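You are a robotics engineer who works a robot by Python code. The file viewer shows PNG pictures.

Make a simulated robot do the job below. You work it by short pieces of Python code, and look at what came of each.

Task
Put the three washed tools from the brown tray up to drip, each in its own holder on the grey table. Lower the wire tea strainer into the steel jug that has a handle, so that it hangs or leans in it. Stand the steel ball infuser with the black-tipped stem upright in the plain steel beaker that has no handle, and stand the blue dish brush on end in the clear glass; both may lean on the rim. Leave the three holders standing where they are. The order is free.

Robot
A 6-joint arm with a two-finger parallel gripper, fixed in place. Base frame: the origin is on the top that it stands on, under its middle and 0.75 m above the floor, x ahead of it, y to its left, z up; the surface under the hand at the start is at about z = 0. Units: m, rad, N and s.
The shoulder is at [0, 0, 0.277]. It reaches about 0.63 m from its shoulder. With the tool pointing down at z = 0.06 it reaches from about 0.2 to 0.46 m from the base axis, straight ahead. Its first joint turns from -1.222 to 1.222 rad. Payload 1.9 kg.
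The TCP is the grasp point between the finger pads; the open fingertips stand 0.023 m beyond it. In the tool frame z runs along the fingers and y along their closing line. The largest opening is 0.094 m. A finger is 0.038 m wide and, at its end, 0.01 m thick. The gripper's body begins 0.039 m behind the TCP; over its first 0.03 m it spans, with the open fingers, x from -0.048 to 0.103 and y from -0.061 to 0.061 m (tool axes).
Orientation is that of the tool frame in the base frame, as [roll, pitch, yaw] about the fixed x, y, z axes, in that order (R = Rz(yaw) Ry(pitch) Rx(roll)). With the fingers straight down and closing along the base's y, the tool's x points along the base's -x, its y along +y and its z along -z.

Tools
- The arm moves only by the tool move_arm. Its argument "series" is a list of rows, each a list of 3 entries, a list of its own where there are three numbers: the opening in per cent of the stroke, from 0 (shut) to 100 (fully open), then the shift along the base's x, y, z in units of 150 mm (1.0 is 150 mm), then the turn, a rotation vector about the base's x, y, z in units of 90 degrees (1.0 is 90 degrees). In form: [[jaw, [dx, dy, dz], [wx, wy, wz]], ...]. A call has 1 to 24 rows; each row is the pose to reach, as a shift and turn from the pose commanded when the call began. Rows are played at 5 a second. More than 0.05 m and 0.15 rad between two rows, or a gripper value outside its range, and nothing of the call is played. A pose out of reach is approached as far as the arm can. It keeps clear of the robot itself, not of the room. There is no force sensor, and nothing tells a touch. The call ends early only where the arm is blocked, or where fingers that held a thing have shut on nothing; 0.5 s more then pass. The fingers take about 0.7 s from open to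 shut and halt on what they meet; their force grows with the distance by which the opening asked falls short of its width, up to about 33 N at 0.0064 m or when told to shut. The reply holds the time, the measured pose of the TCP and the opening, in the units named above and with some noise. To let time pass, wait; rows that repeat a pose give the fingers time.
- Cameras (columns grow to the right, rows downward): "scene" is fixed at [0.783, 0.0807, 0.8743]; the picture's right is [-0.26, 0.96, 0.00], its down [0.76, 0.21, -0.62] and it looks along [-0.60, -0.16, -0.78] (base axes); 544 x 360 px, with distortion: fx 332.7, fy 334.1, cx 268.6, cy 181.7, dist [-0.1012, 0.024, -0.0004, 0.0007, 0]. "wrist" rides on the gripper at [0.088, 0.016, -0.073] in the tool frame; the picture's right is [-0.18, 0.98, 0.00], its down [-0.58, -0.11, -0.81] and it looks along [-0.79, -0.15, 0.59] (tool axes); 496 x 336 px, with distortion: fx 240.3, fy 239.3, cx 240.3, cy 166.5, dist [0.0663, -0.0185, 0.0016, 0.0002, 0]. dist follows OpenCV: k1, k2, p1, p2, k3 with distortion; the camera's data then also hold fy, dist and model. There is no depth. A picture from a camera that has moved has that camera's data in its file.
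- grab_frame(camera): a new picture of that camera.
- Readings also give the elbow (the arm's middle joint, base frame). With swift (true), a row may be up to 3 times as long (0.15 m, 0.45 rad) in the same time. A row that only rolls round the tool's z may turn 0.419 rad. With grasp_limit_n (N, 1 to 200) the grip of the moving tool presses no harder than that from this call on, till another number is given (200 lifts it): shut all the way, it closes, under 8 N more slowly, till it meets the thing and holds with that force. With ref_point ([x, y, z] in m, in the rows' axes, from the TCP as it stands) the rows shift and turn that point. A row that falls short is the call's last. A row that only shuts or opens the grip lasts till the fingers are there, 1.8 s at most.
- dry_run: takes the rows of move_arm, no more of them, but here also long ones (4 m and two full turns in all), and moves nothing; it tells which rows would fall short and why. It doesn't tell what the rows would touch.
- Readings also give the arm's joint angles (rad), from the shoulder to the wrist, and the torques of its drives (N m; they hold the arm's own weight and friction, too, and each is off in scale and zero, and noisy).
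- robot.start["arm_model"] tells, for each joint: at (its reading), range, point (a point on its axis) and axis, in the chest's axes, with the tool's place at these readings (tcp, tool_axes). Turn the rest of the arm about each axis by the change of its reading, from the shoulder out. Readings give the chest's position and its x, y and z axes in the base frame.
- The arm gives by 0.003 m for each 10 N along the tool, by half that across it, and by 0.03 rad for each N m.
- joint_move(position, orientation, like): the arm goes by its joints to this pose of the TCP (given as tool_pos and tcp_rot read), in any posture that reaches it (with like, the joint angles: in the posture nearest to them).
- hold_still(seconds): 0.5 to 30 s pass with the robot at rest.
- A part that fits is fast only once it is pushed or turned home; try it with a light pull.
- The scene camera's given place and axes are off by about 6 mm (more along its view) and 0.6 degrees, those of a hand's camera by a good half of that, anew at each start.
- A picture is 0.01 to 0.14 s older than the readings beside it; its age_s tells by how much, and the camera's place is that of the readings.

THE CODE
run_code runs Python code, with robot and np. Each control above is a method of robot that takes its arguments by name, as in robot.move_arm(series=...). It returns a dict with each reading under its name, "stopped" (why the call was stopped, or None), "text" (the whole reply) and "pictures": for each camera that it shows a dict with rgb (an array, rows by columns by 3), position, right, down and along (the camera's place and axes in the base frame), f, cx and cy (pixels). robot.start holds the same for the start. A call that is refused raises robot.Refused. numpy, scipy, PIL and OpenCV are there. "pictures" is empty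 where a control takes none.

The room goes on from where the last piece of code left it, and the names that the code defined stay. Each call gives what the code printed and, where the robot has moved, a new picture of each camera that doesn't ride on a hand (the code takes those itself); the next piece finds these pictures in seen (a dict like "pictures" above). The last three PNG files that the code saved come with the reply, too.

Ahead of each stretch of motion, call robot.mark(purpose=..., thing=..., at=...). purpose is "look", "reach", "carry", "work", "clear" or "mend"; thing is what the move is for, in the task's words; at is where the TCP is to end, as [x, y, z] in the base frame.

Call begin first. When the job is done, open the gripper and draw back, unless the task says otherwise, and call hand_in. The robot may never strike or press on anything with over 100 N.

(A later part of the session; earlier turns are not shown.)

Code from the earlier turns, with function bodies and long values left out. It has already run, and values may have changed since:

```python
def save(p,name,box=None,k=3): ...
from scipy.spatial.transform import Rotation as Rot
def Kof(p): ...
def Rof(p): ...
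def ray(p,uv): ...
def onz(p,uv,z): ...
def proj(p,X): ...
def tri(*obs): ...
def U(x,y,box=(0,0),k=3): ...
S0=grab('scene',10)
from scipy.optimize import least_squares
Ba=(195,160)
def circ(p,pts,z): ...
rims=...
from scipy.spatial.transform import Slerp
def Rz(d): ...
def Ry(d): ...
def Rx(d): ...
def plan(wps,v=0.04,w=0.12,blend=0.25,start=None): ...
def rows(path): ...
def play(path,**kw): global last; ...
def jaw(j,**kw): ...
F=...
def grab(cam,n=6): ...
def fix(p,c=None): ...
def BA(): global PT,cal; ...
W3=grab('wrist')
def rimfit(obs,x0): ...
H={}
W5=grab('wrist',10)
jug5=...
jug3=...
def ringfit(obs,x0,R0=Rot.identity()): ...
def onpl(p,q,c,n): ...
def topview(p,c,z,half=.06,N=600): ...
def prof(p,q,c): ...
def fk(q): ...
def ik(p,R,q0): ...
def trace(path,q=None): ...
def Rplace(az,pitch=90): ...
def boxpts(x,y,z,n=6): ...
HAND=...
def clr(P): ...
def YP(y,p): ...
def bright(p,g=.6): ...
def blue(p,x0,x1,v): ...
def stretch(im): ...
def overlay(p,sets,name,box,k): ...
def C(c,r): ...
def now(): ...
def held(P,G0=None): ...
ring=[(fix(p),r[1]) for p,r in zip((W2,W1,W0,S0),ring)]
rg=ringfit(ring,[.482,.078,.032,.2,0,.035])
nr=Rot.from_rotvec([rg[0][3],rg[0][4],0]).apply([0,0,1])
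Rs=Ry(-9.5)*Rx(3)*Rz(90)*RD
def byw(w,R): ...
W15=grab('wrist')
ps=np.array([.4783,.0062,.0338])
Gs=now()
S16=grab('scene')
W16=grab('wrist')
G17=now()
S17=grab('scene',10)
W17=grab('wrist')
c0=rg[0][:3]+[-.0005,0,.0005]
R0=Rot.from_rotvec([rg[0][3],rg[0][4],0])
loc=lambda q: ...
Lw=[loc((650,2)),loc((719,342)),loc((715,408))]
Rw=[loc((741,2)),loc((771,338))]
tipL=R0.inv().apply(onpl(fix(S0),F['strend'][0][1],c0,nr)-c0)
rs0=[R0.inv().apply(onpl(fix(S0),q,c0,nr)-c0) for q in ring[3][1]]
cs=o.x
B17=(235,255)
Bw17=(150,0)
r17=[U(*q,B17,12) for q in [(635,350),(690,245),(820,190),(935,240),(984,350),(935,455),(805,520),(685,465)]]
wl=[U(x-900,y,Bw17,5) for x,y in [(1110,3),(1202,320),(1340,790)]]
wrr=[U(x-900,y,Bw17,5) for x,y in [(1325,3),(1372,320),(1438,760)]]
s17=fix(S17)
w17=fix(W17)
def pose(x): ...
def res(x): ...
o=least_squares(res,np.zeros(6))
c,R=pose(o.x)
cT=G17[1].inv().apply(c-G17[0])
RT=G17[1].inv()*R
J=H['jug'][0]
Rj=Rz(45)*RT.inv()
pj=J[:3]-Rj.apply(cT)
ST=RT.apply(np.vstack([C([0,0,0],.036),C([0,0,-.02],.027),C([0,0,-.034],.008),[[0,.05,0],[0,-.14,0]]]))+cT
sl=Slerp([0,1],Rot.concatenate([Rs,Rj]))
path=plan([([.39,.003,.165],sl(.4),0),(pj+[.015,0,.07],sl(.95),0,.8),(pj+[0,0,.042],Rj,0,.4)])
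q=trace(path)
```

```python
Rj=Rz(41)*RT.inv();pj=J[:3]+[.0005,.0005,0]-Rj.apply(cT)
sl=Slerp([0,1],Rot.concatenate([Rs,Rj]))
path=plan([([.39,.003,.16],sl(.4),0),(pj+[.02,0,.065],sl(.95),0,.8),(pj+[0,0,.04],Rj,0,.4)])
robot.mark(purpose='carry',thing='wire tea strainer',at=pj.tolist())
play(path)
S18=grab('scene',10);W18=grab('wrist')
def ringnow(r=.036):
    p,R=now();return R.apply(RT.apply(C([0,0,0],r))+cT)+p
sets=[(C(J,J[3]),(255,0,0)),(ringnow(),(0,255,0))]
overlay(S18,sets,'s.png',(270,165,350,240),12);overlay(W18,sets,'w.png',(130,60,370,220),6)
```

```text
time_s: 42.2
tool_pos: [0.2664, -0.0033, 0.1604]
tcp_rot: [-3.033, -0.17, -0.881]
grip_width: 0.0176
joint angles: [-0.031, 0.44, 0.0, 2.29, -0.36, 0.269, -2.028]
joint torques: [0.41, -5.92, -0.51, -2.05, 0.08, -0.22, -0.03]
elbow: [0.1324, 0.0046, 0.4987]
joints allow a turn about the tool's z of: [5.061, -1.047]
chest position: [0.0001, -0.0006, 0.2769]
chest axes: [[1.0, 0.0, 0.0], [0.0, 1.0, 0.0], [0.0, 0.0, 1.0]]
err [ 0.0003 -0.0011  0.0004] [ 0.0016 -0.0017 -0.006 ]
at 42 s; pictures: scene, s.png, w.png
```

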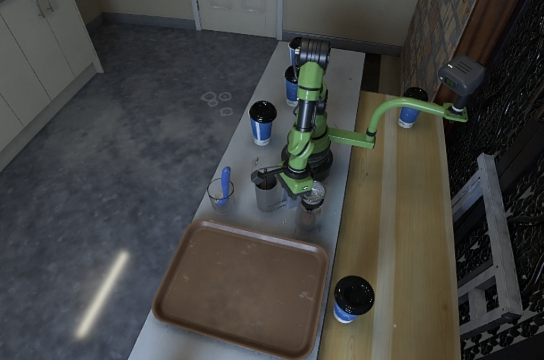

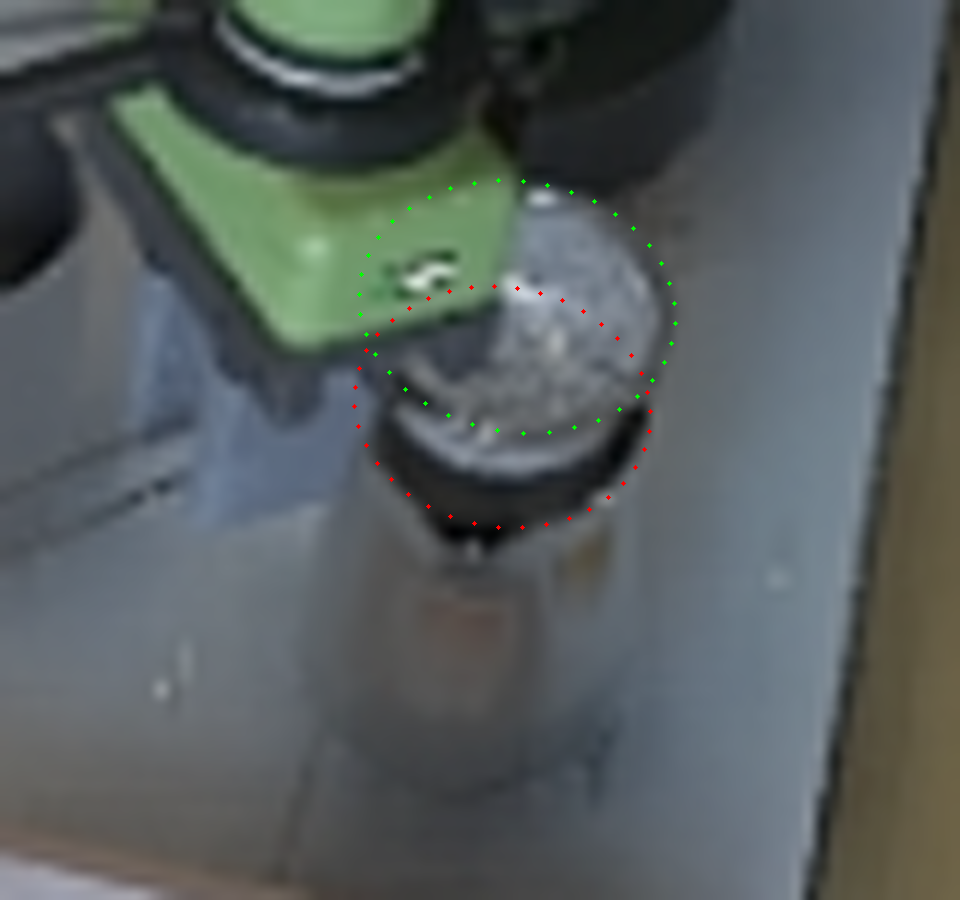

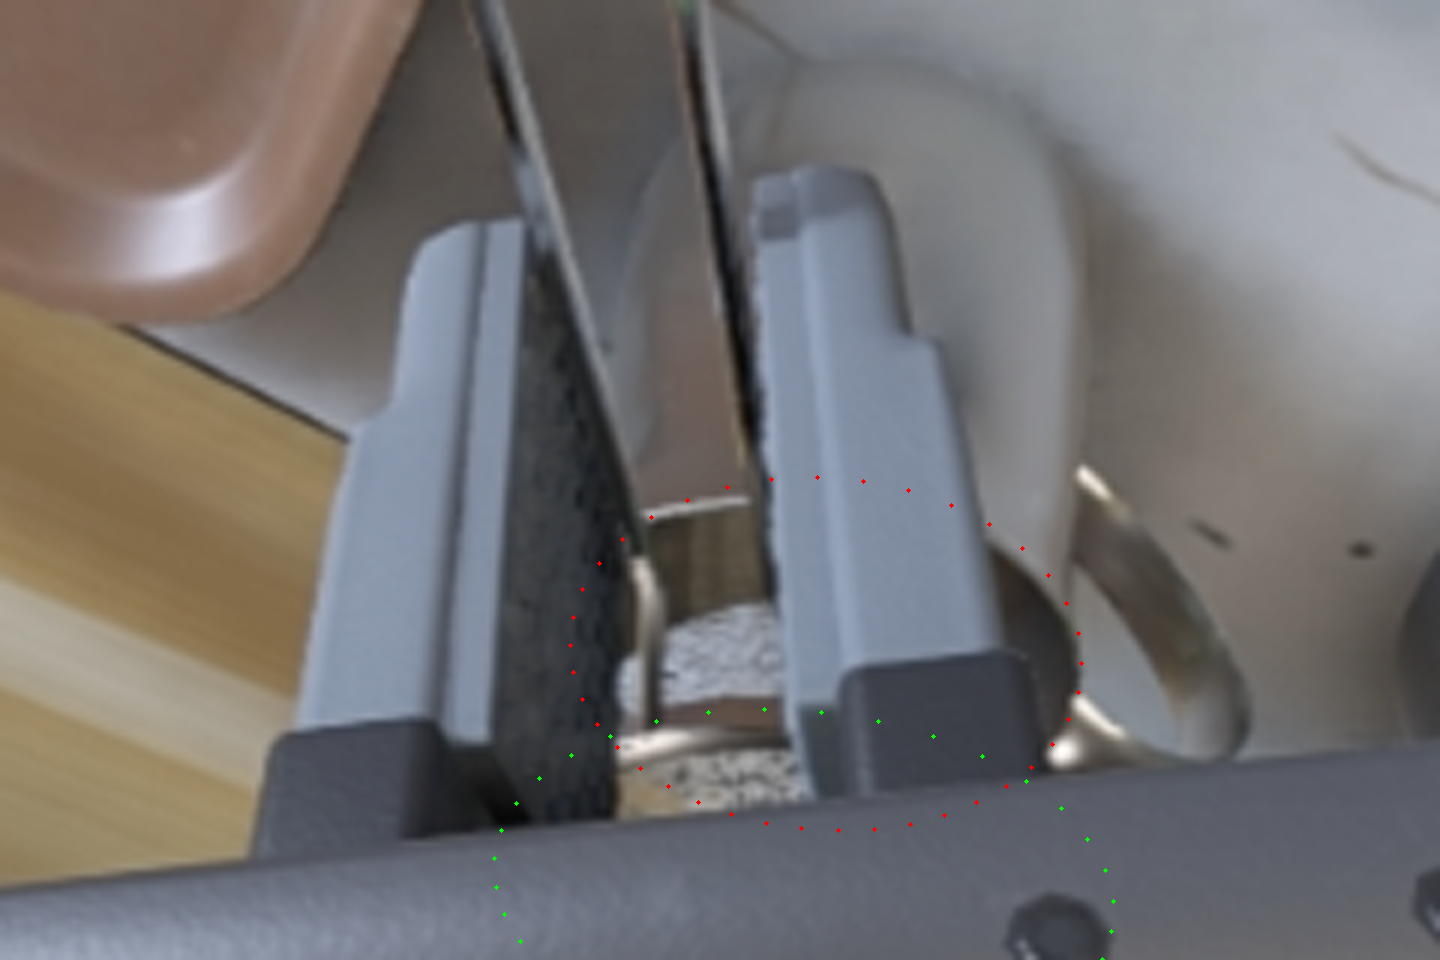

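```python
pj2=pj+[-.0007,.0012,.005]
path=plan([(pj2,Rj,0,.2)]);print(robot.dry_run(series=rows(path))['text'])
play(path)
S19=grab('scene',10);W19=grab('wrist')
sets=[(C(J,J[3]),(255,0,0)),(ringnow(),(0,255,0))]
overlay(S19,sets,'s.png',(270,165,350,240),12);overlay(W19,sets,'w.png',(130,60,370,220),6)
```

```text
every row is in reach
time_s: 44.1
tool_pos: [0.2665, -0.0014, 0.1258]
tcp_rot: [-3.034, -0.165, -0.871]
grip_width: 0.0176
joint angles: [-0.035, 0.578, 0.0, 2.318, -0.85, 0.099, -1.452]
joint torques: [-0.28, -5.08, -0.46, -1.13, 0.04, -0.14, 0.08]
elbow: [0.1609, 0.0033, 0.4817]
joints allow a turn about the tool's z of: [4.538, -1.745]
chest position: [0.0001, -0.0006, 0.2769]
chest axes: [[1.0, 0.0, 0.0], [0.0, 1.0, 0.0], [0.0, 0.0, 1.0]]
err [ 0.0011 -0.0004  0.0008] [0.0048 0.0023 0.0038]
at 44 s; pictures: scene, s.png, w.png
```

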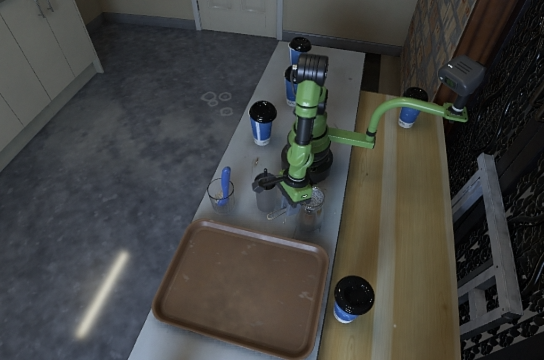

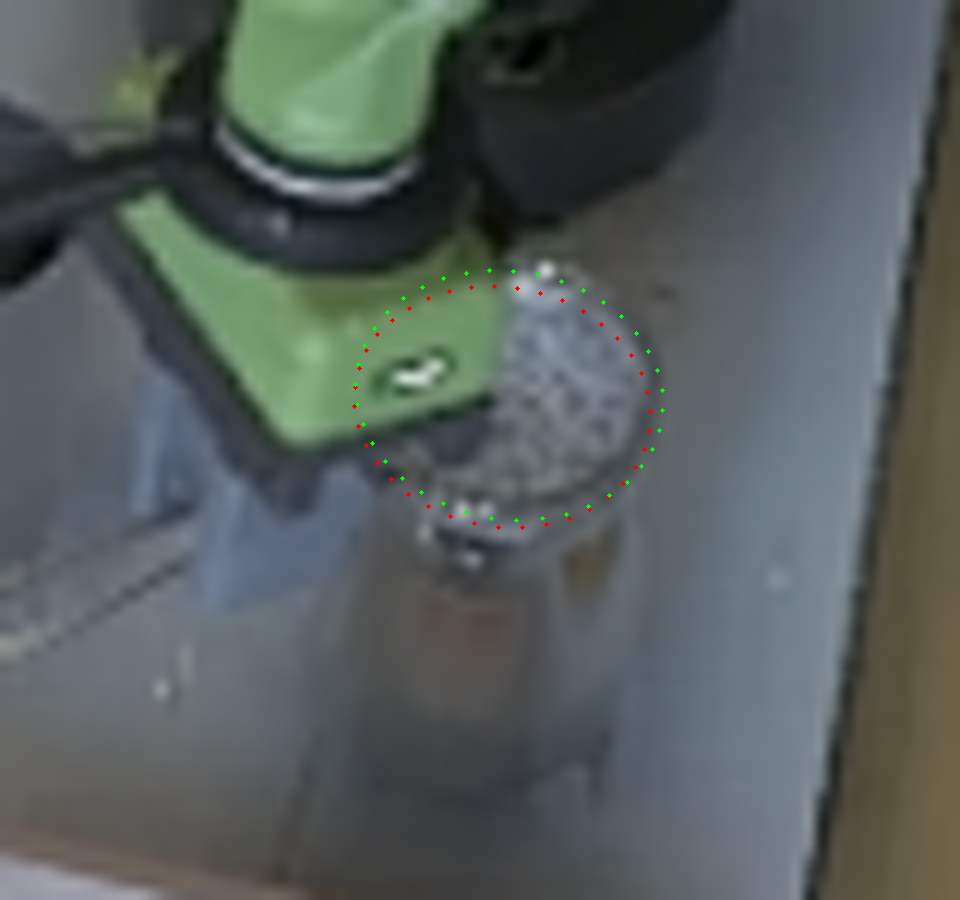

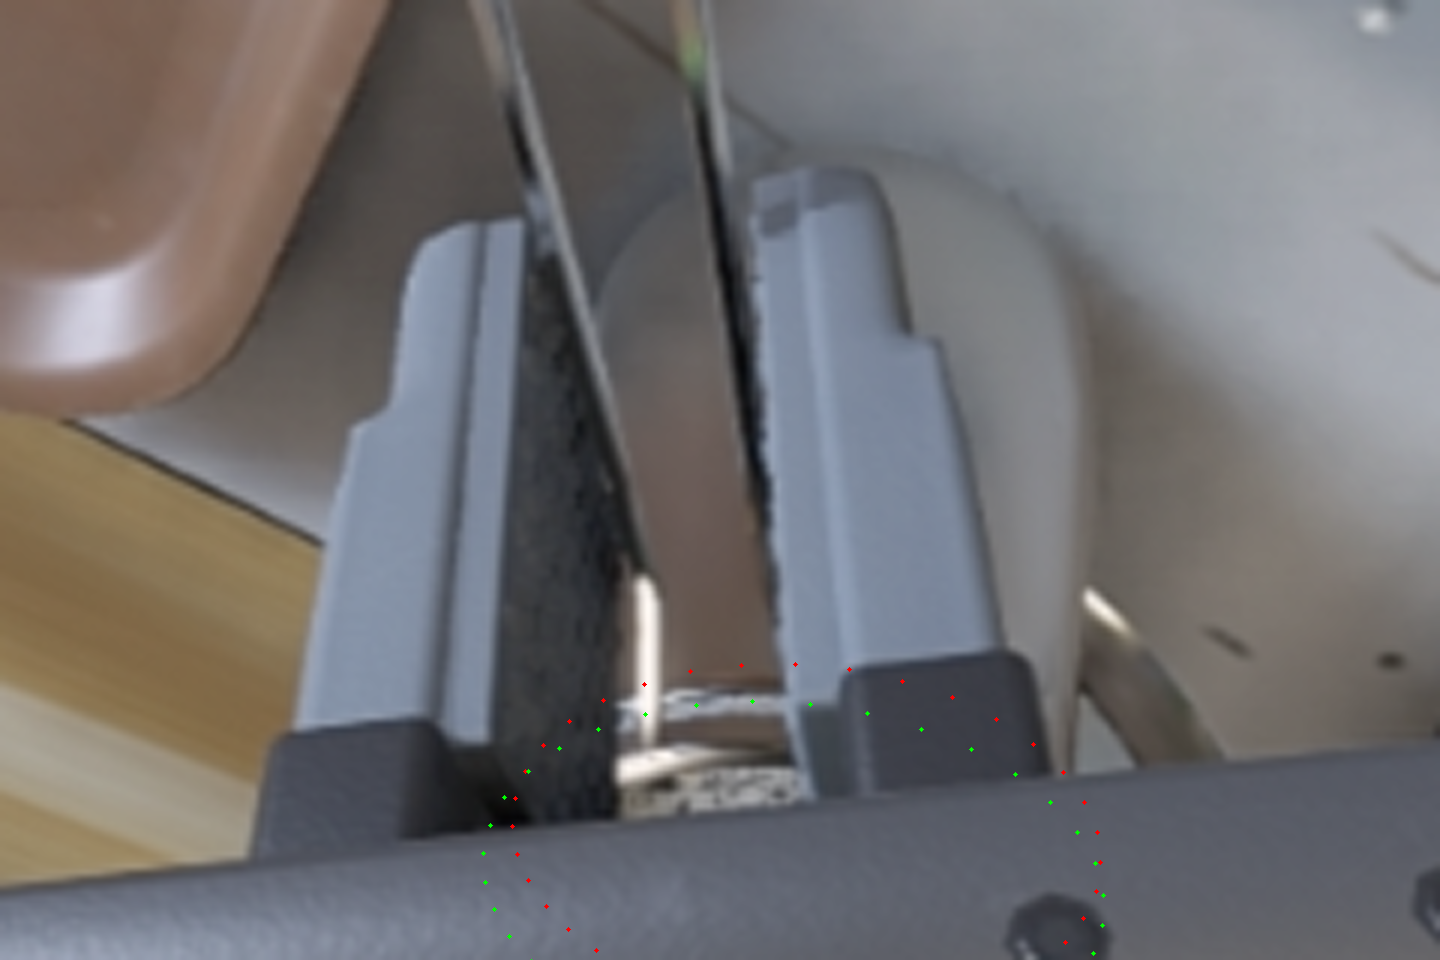

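```python
robot.mark(purpose='clear',thing='wire tea strainer',at=[0.33,-0.02,0.24])
jaw(42)
S20=grab('scene',10);W20=grab('wrist')
overlay(S20,sets[:1],'s.png',(260,165,350,245),11);save(bright(W20,.8),'w.png')
```

```text
time_s: 44.9
tool_pos: [0.2669, -0.0019, 0.125]
tcp_rot: [-3.038, -0.174, -0.871]
grip_width: 0.0393
joint angles: [-0.04, 0.581, 0.0, 2.316, -0.927, 0.106, -1.374]
joint torques: [-0.41, -5.86, -0.48, -1.83, -0.01, 0.06, 0.05]
elbow: [0.1621, 0.006, 0.4826]
joints allow a turn about the tool's z of: [4.538, -1.745]
chest position: [0.0001, -0.0006, 0.2769]
chest axes: [[1.0, 0.0, 0.0], [0.0, 1.0, 0.0], [0.0, 0.0, 1.0]]
err [ 0.0015 -0.0009 -0.    ] [-0.0046 -0.0005  0.0031]
at 45 s; pictures: scene, s.png, w.png
```

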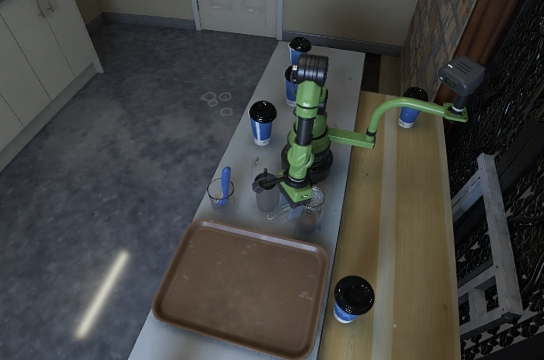

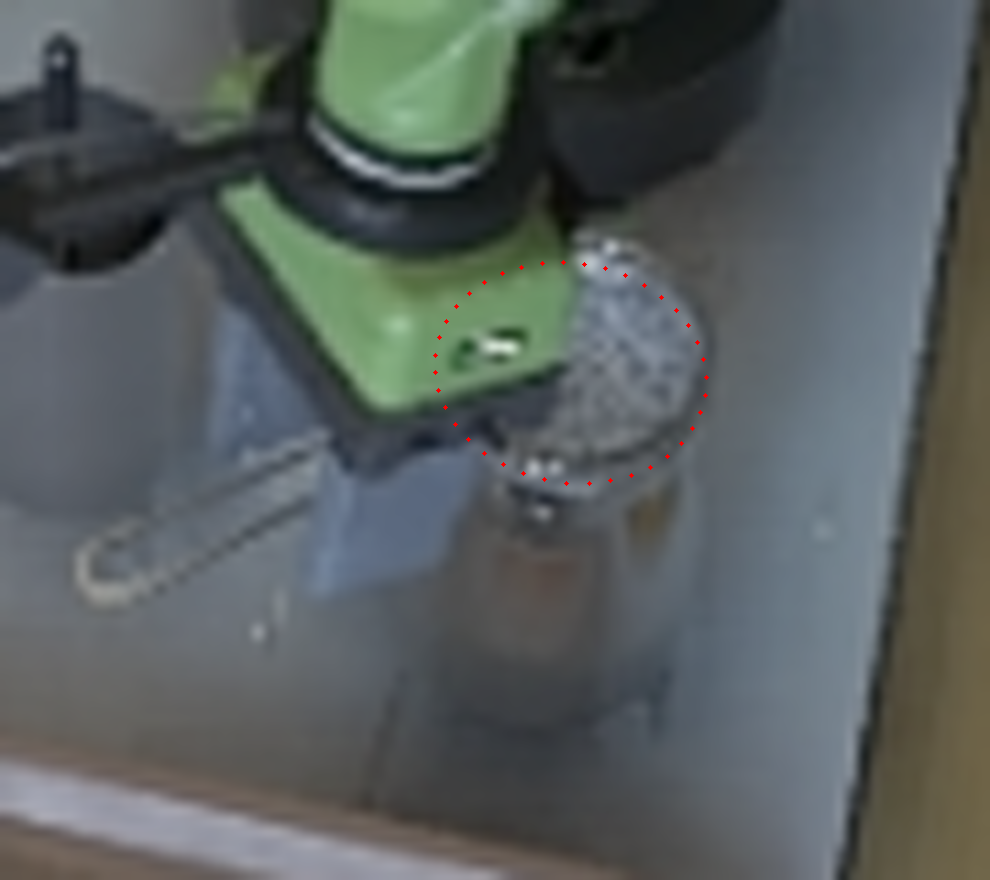

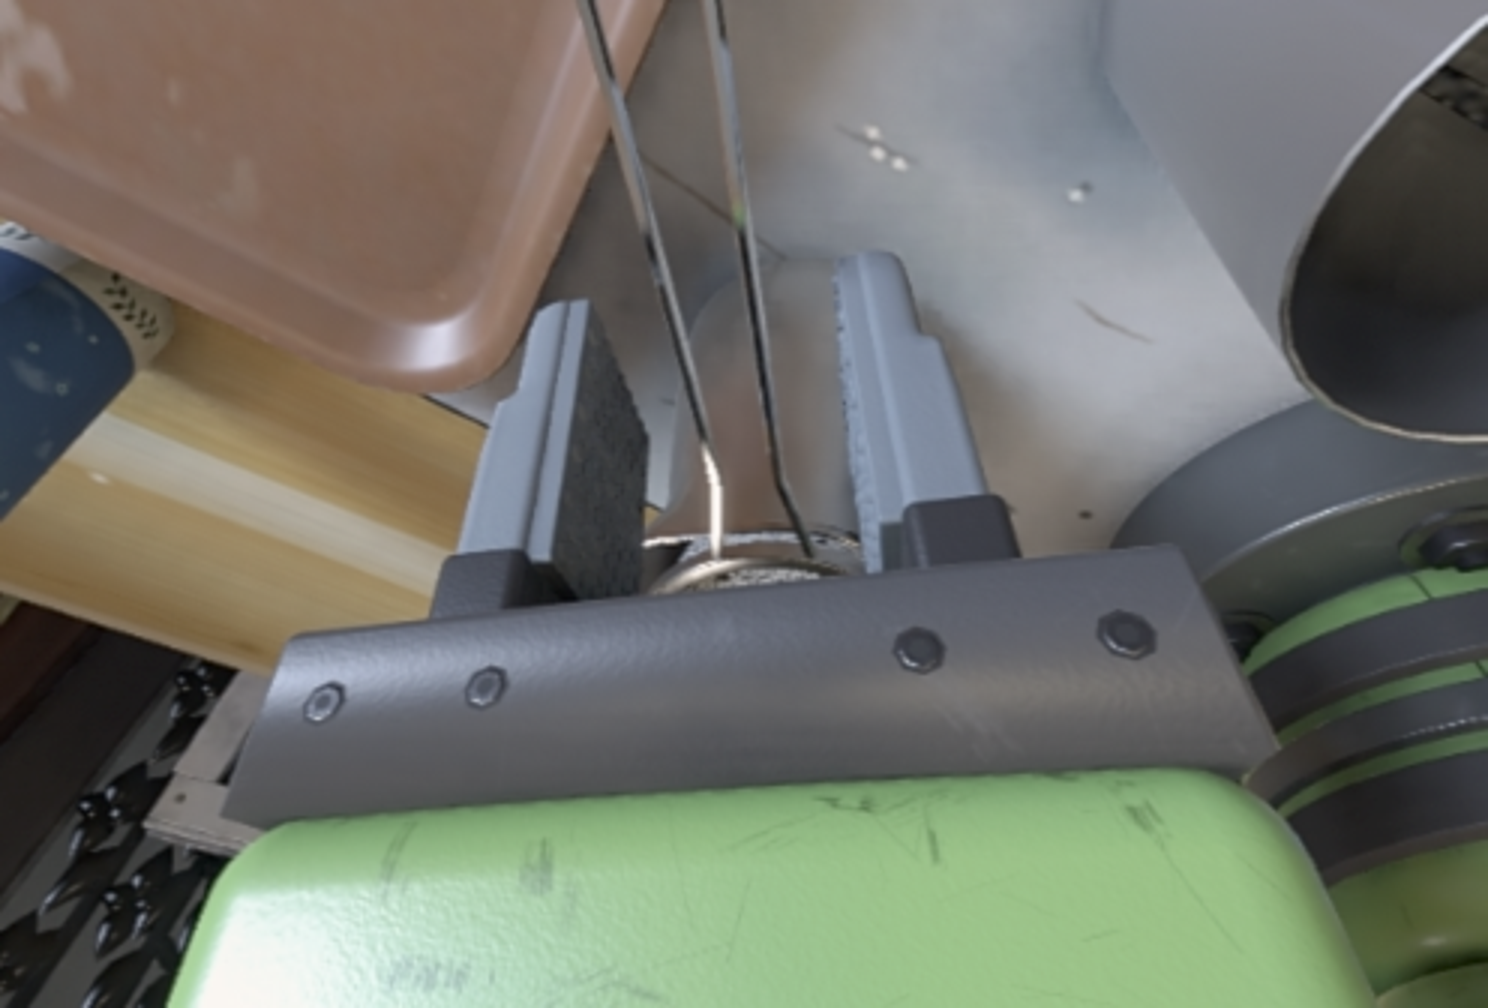

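```python
robot.mark(purpose='clear',thing='wire tea strainer',at=[0.265,-0.001,0.29])
play(plan([(pj2-.04*Rj.apply([0,0,1]),Rj,42,.5),([.265,-.001,.29],Rj,100)]))
S21=grab('scene',10);W21=grab('wrist')
robot.hold_still(seconds=4)
S22=grab('scene',10);W22=grab('wrist')
save(np.hstack([bright(W21,.8)[:130,150:330],bright(W22,.8)[:130,150:330]]),'w.png',None,5)
save(np.vstack([S0['rgb'][160:240,195:335],S22['rgb'][160:240,195:335]]),'s.png',None,9)
```

```text
time_s: 46.8
tool_pos: [0.2644, -0.0013, 0.2914]
tcp_rot: [-3.033, -0.17, -0.874]
grip_width: 0.0924
joint angles: [-0.035, 0.08, 0.0, 2.007, -0.358, 1.012, -2.463]
joint torques: [-0.6, -5.39, -0.57, -4.17, -0.06, -0.05, 0.04]
elbow: [0.0441, 0.0033, 0.5311]
joints allow a turn about the tool's z of: [5.411, -0.524]
chest position: [0.0001, -0.0006, 0.2769]
chest axes: [[1.0, 0.0, 0.0], [0.0, 1.0, 0.0], [0.0, 0.0, 1.0]]
err [-0.0006 -0.0003  0.0014] [ 0.0016 -0.0017  0.001 ]
at 51 s; pictures: scene, w.png, s.png
```

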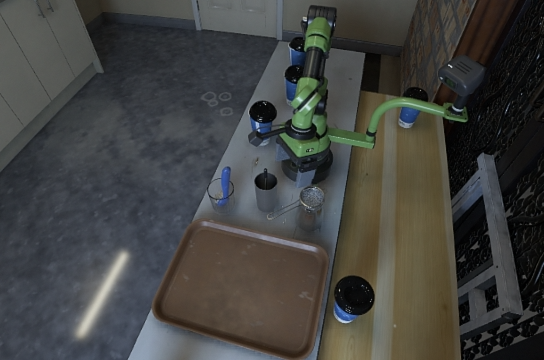

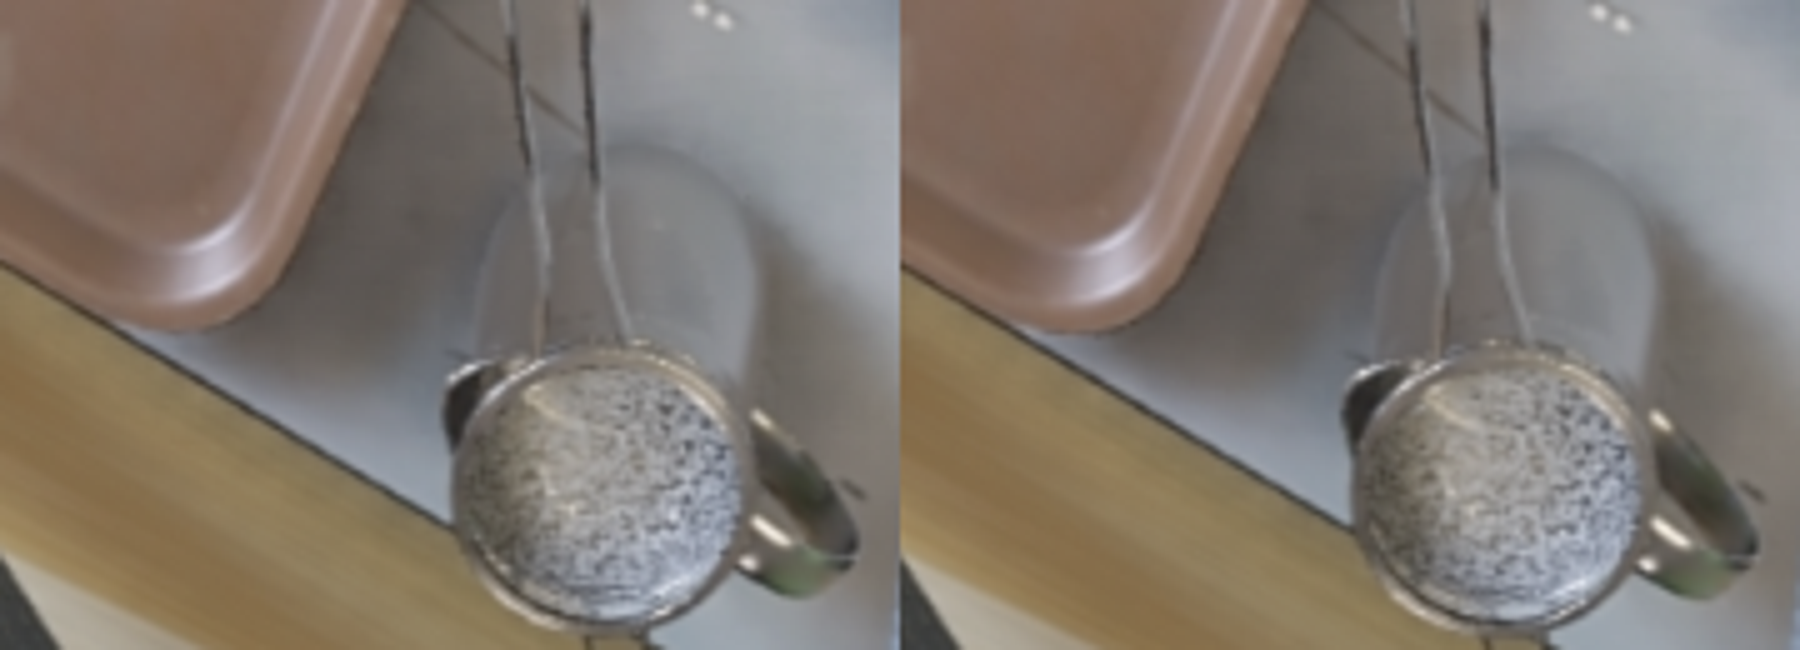

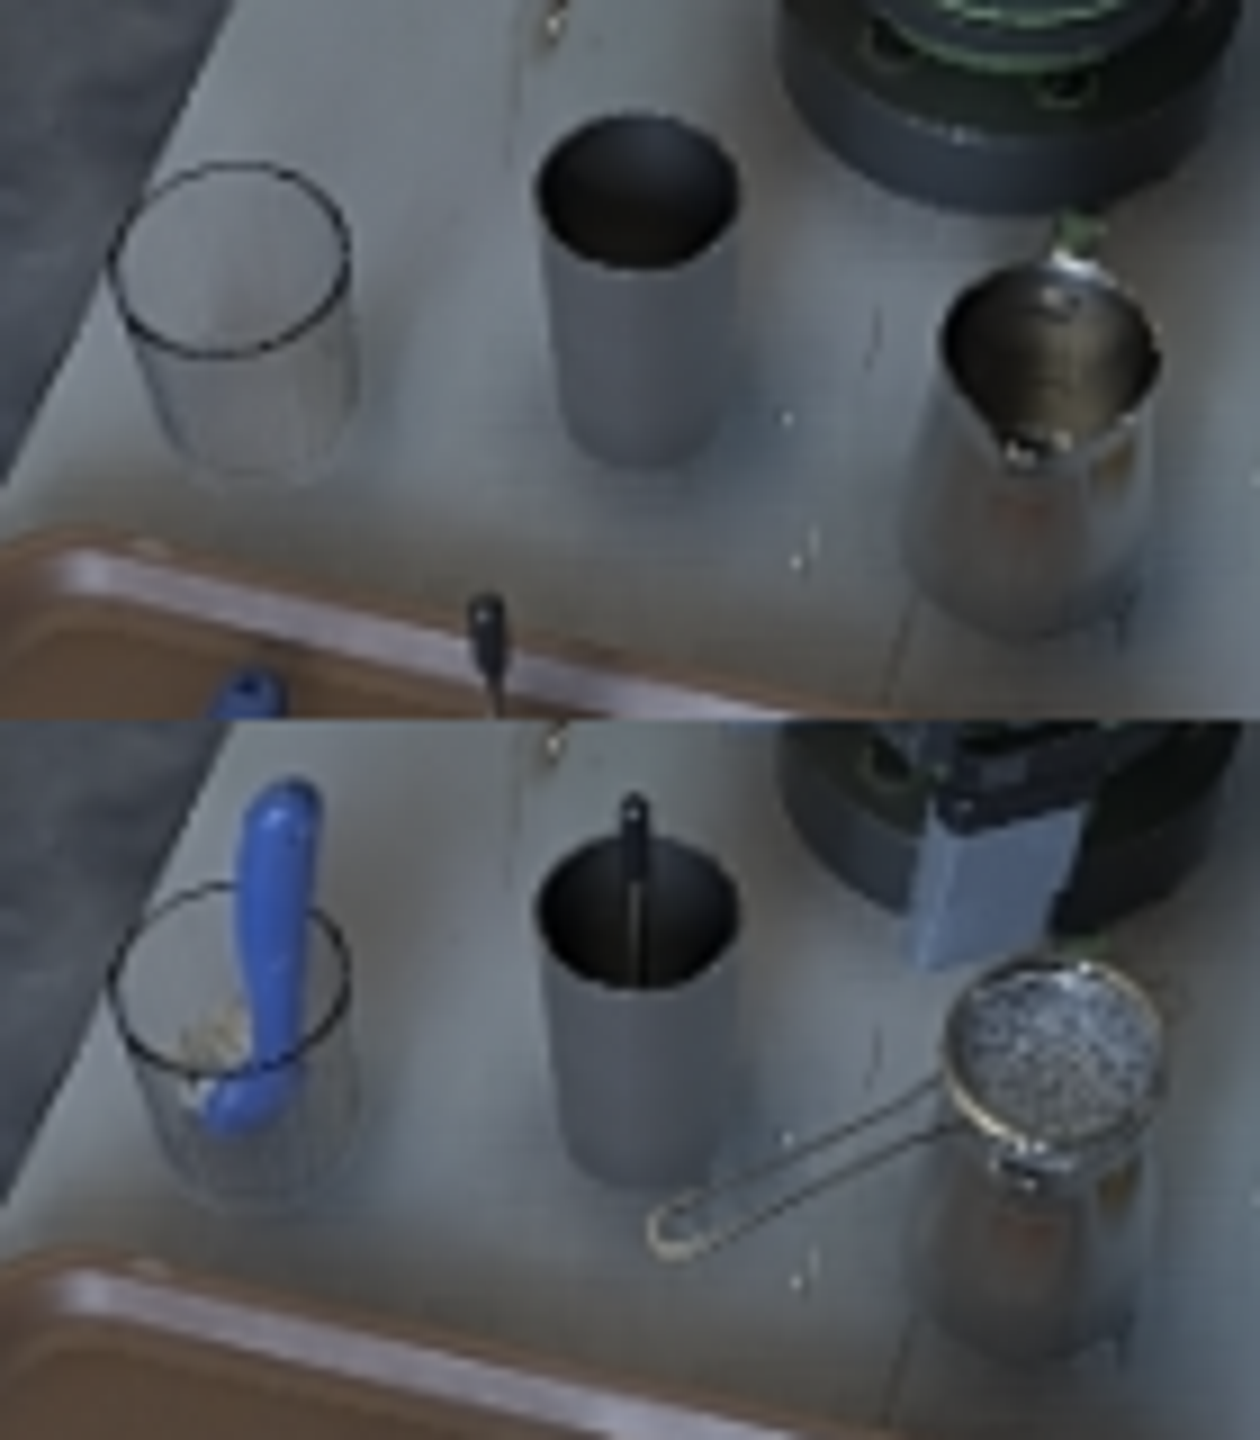

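Request:
hand_in()

```text
Handed in.
```

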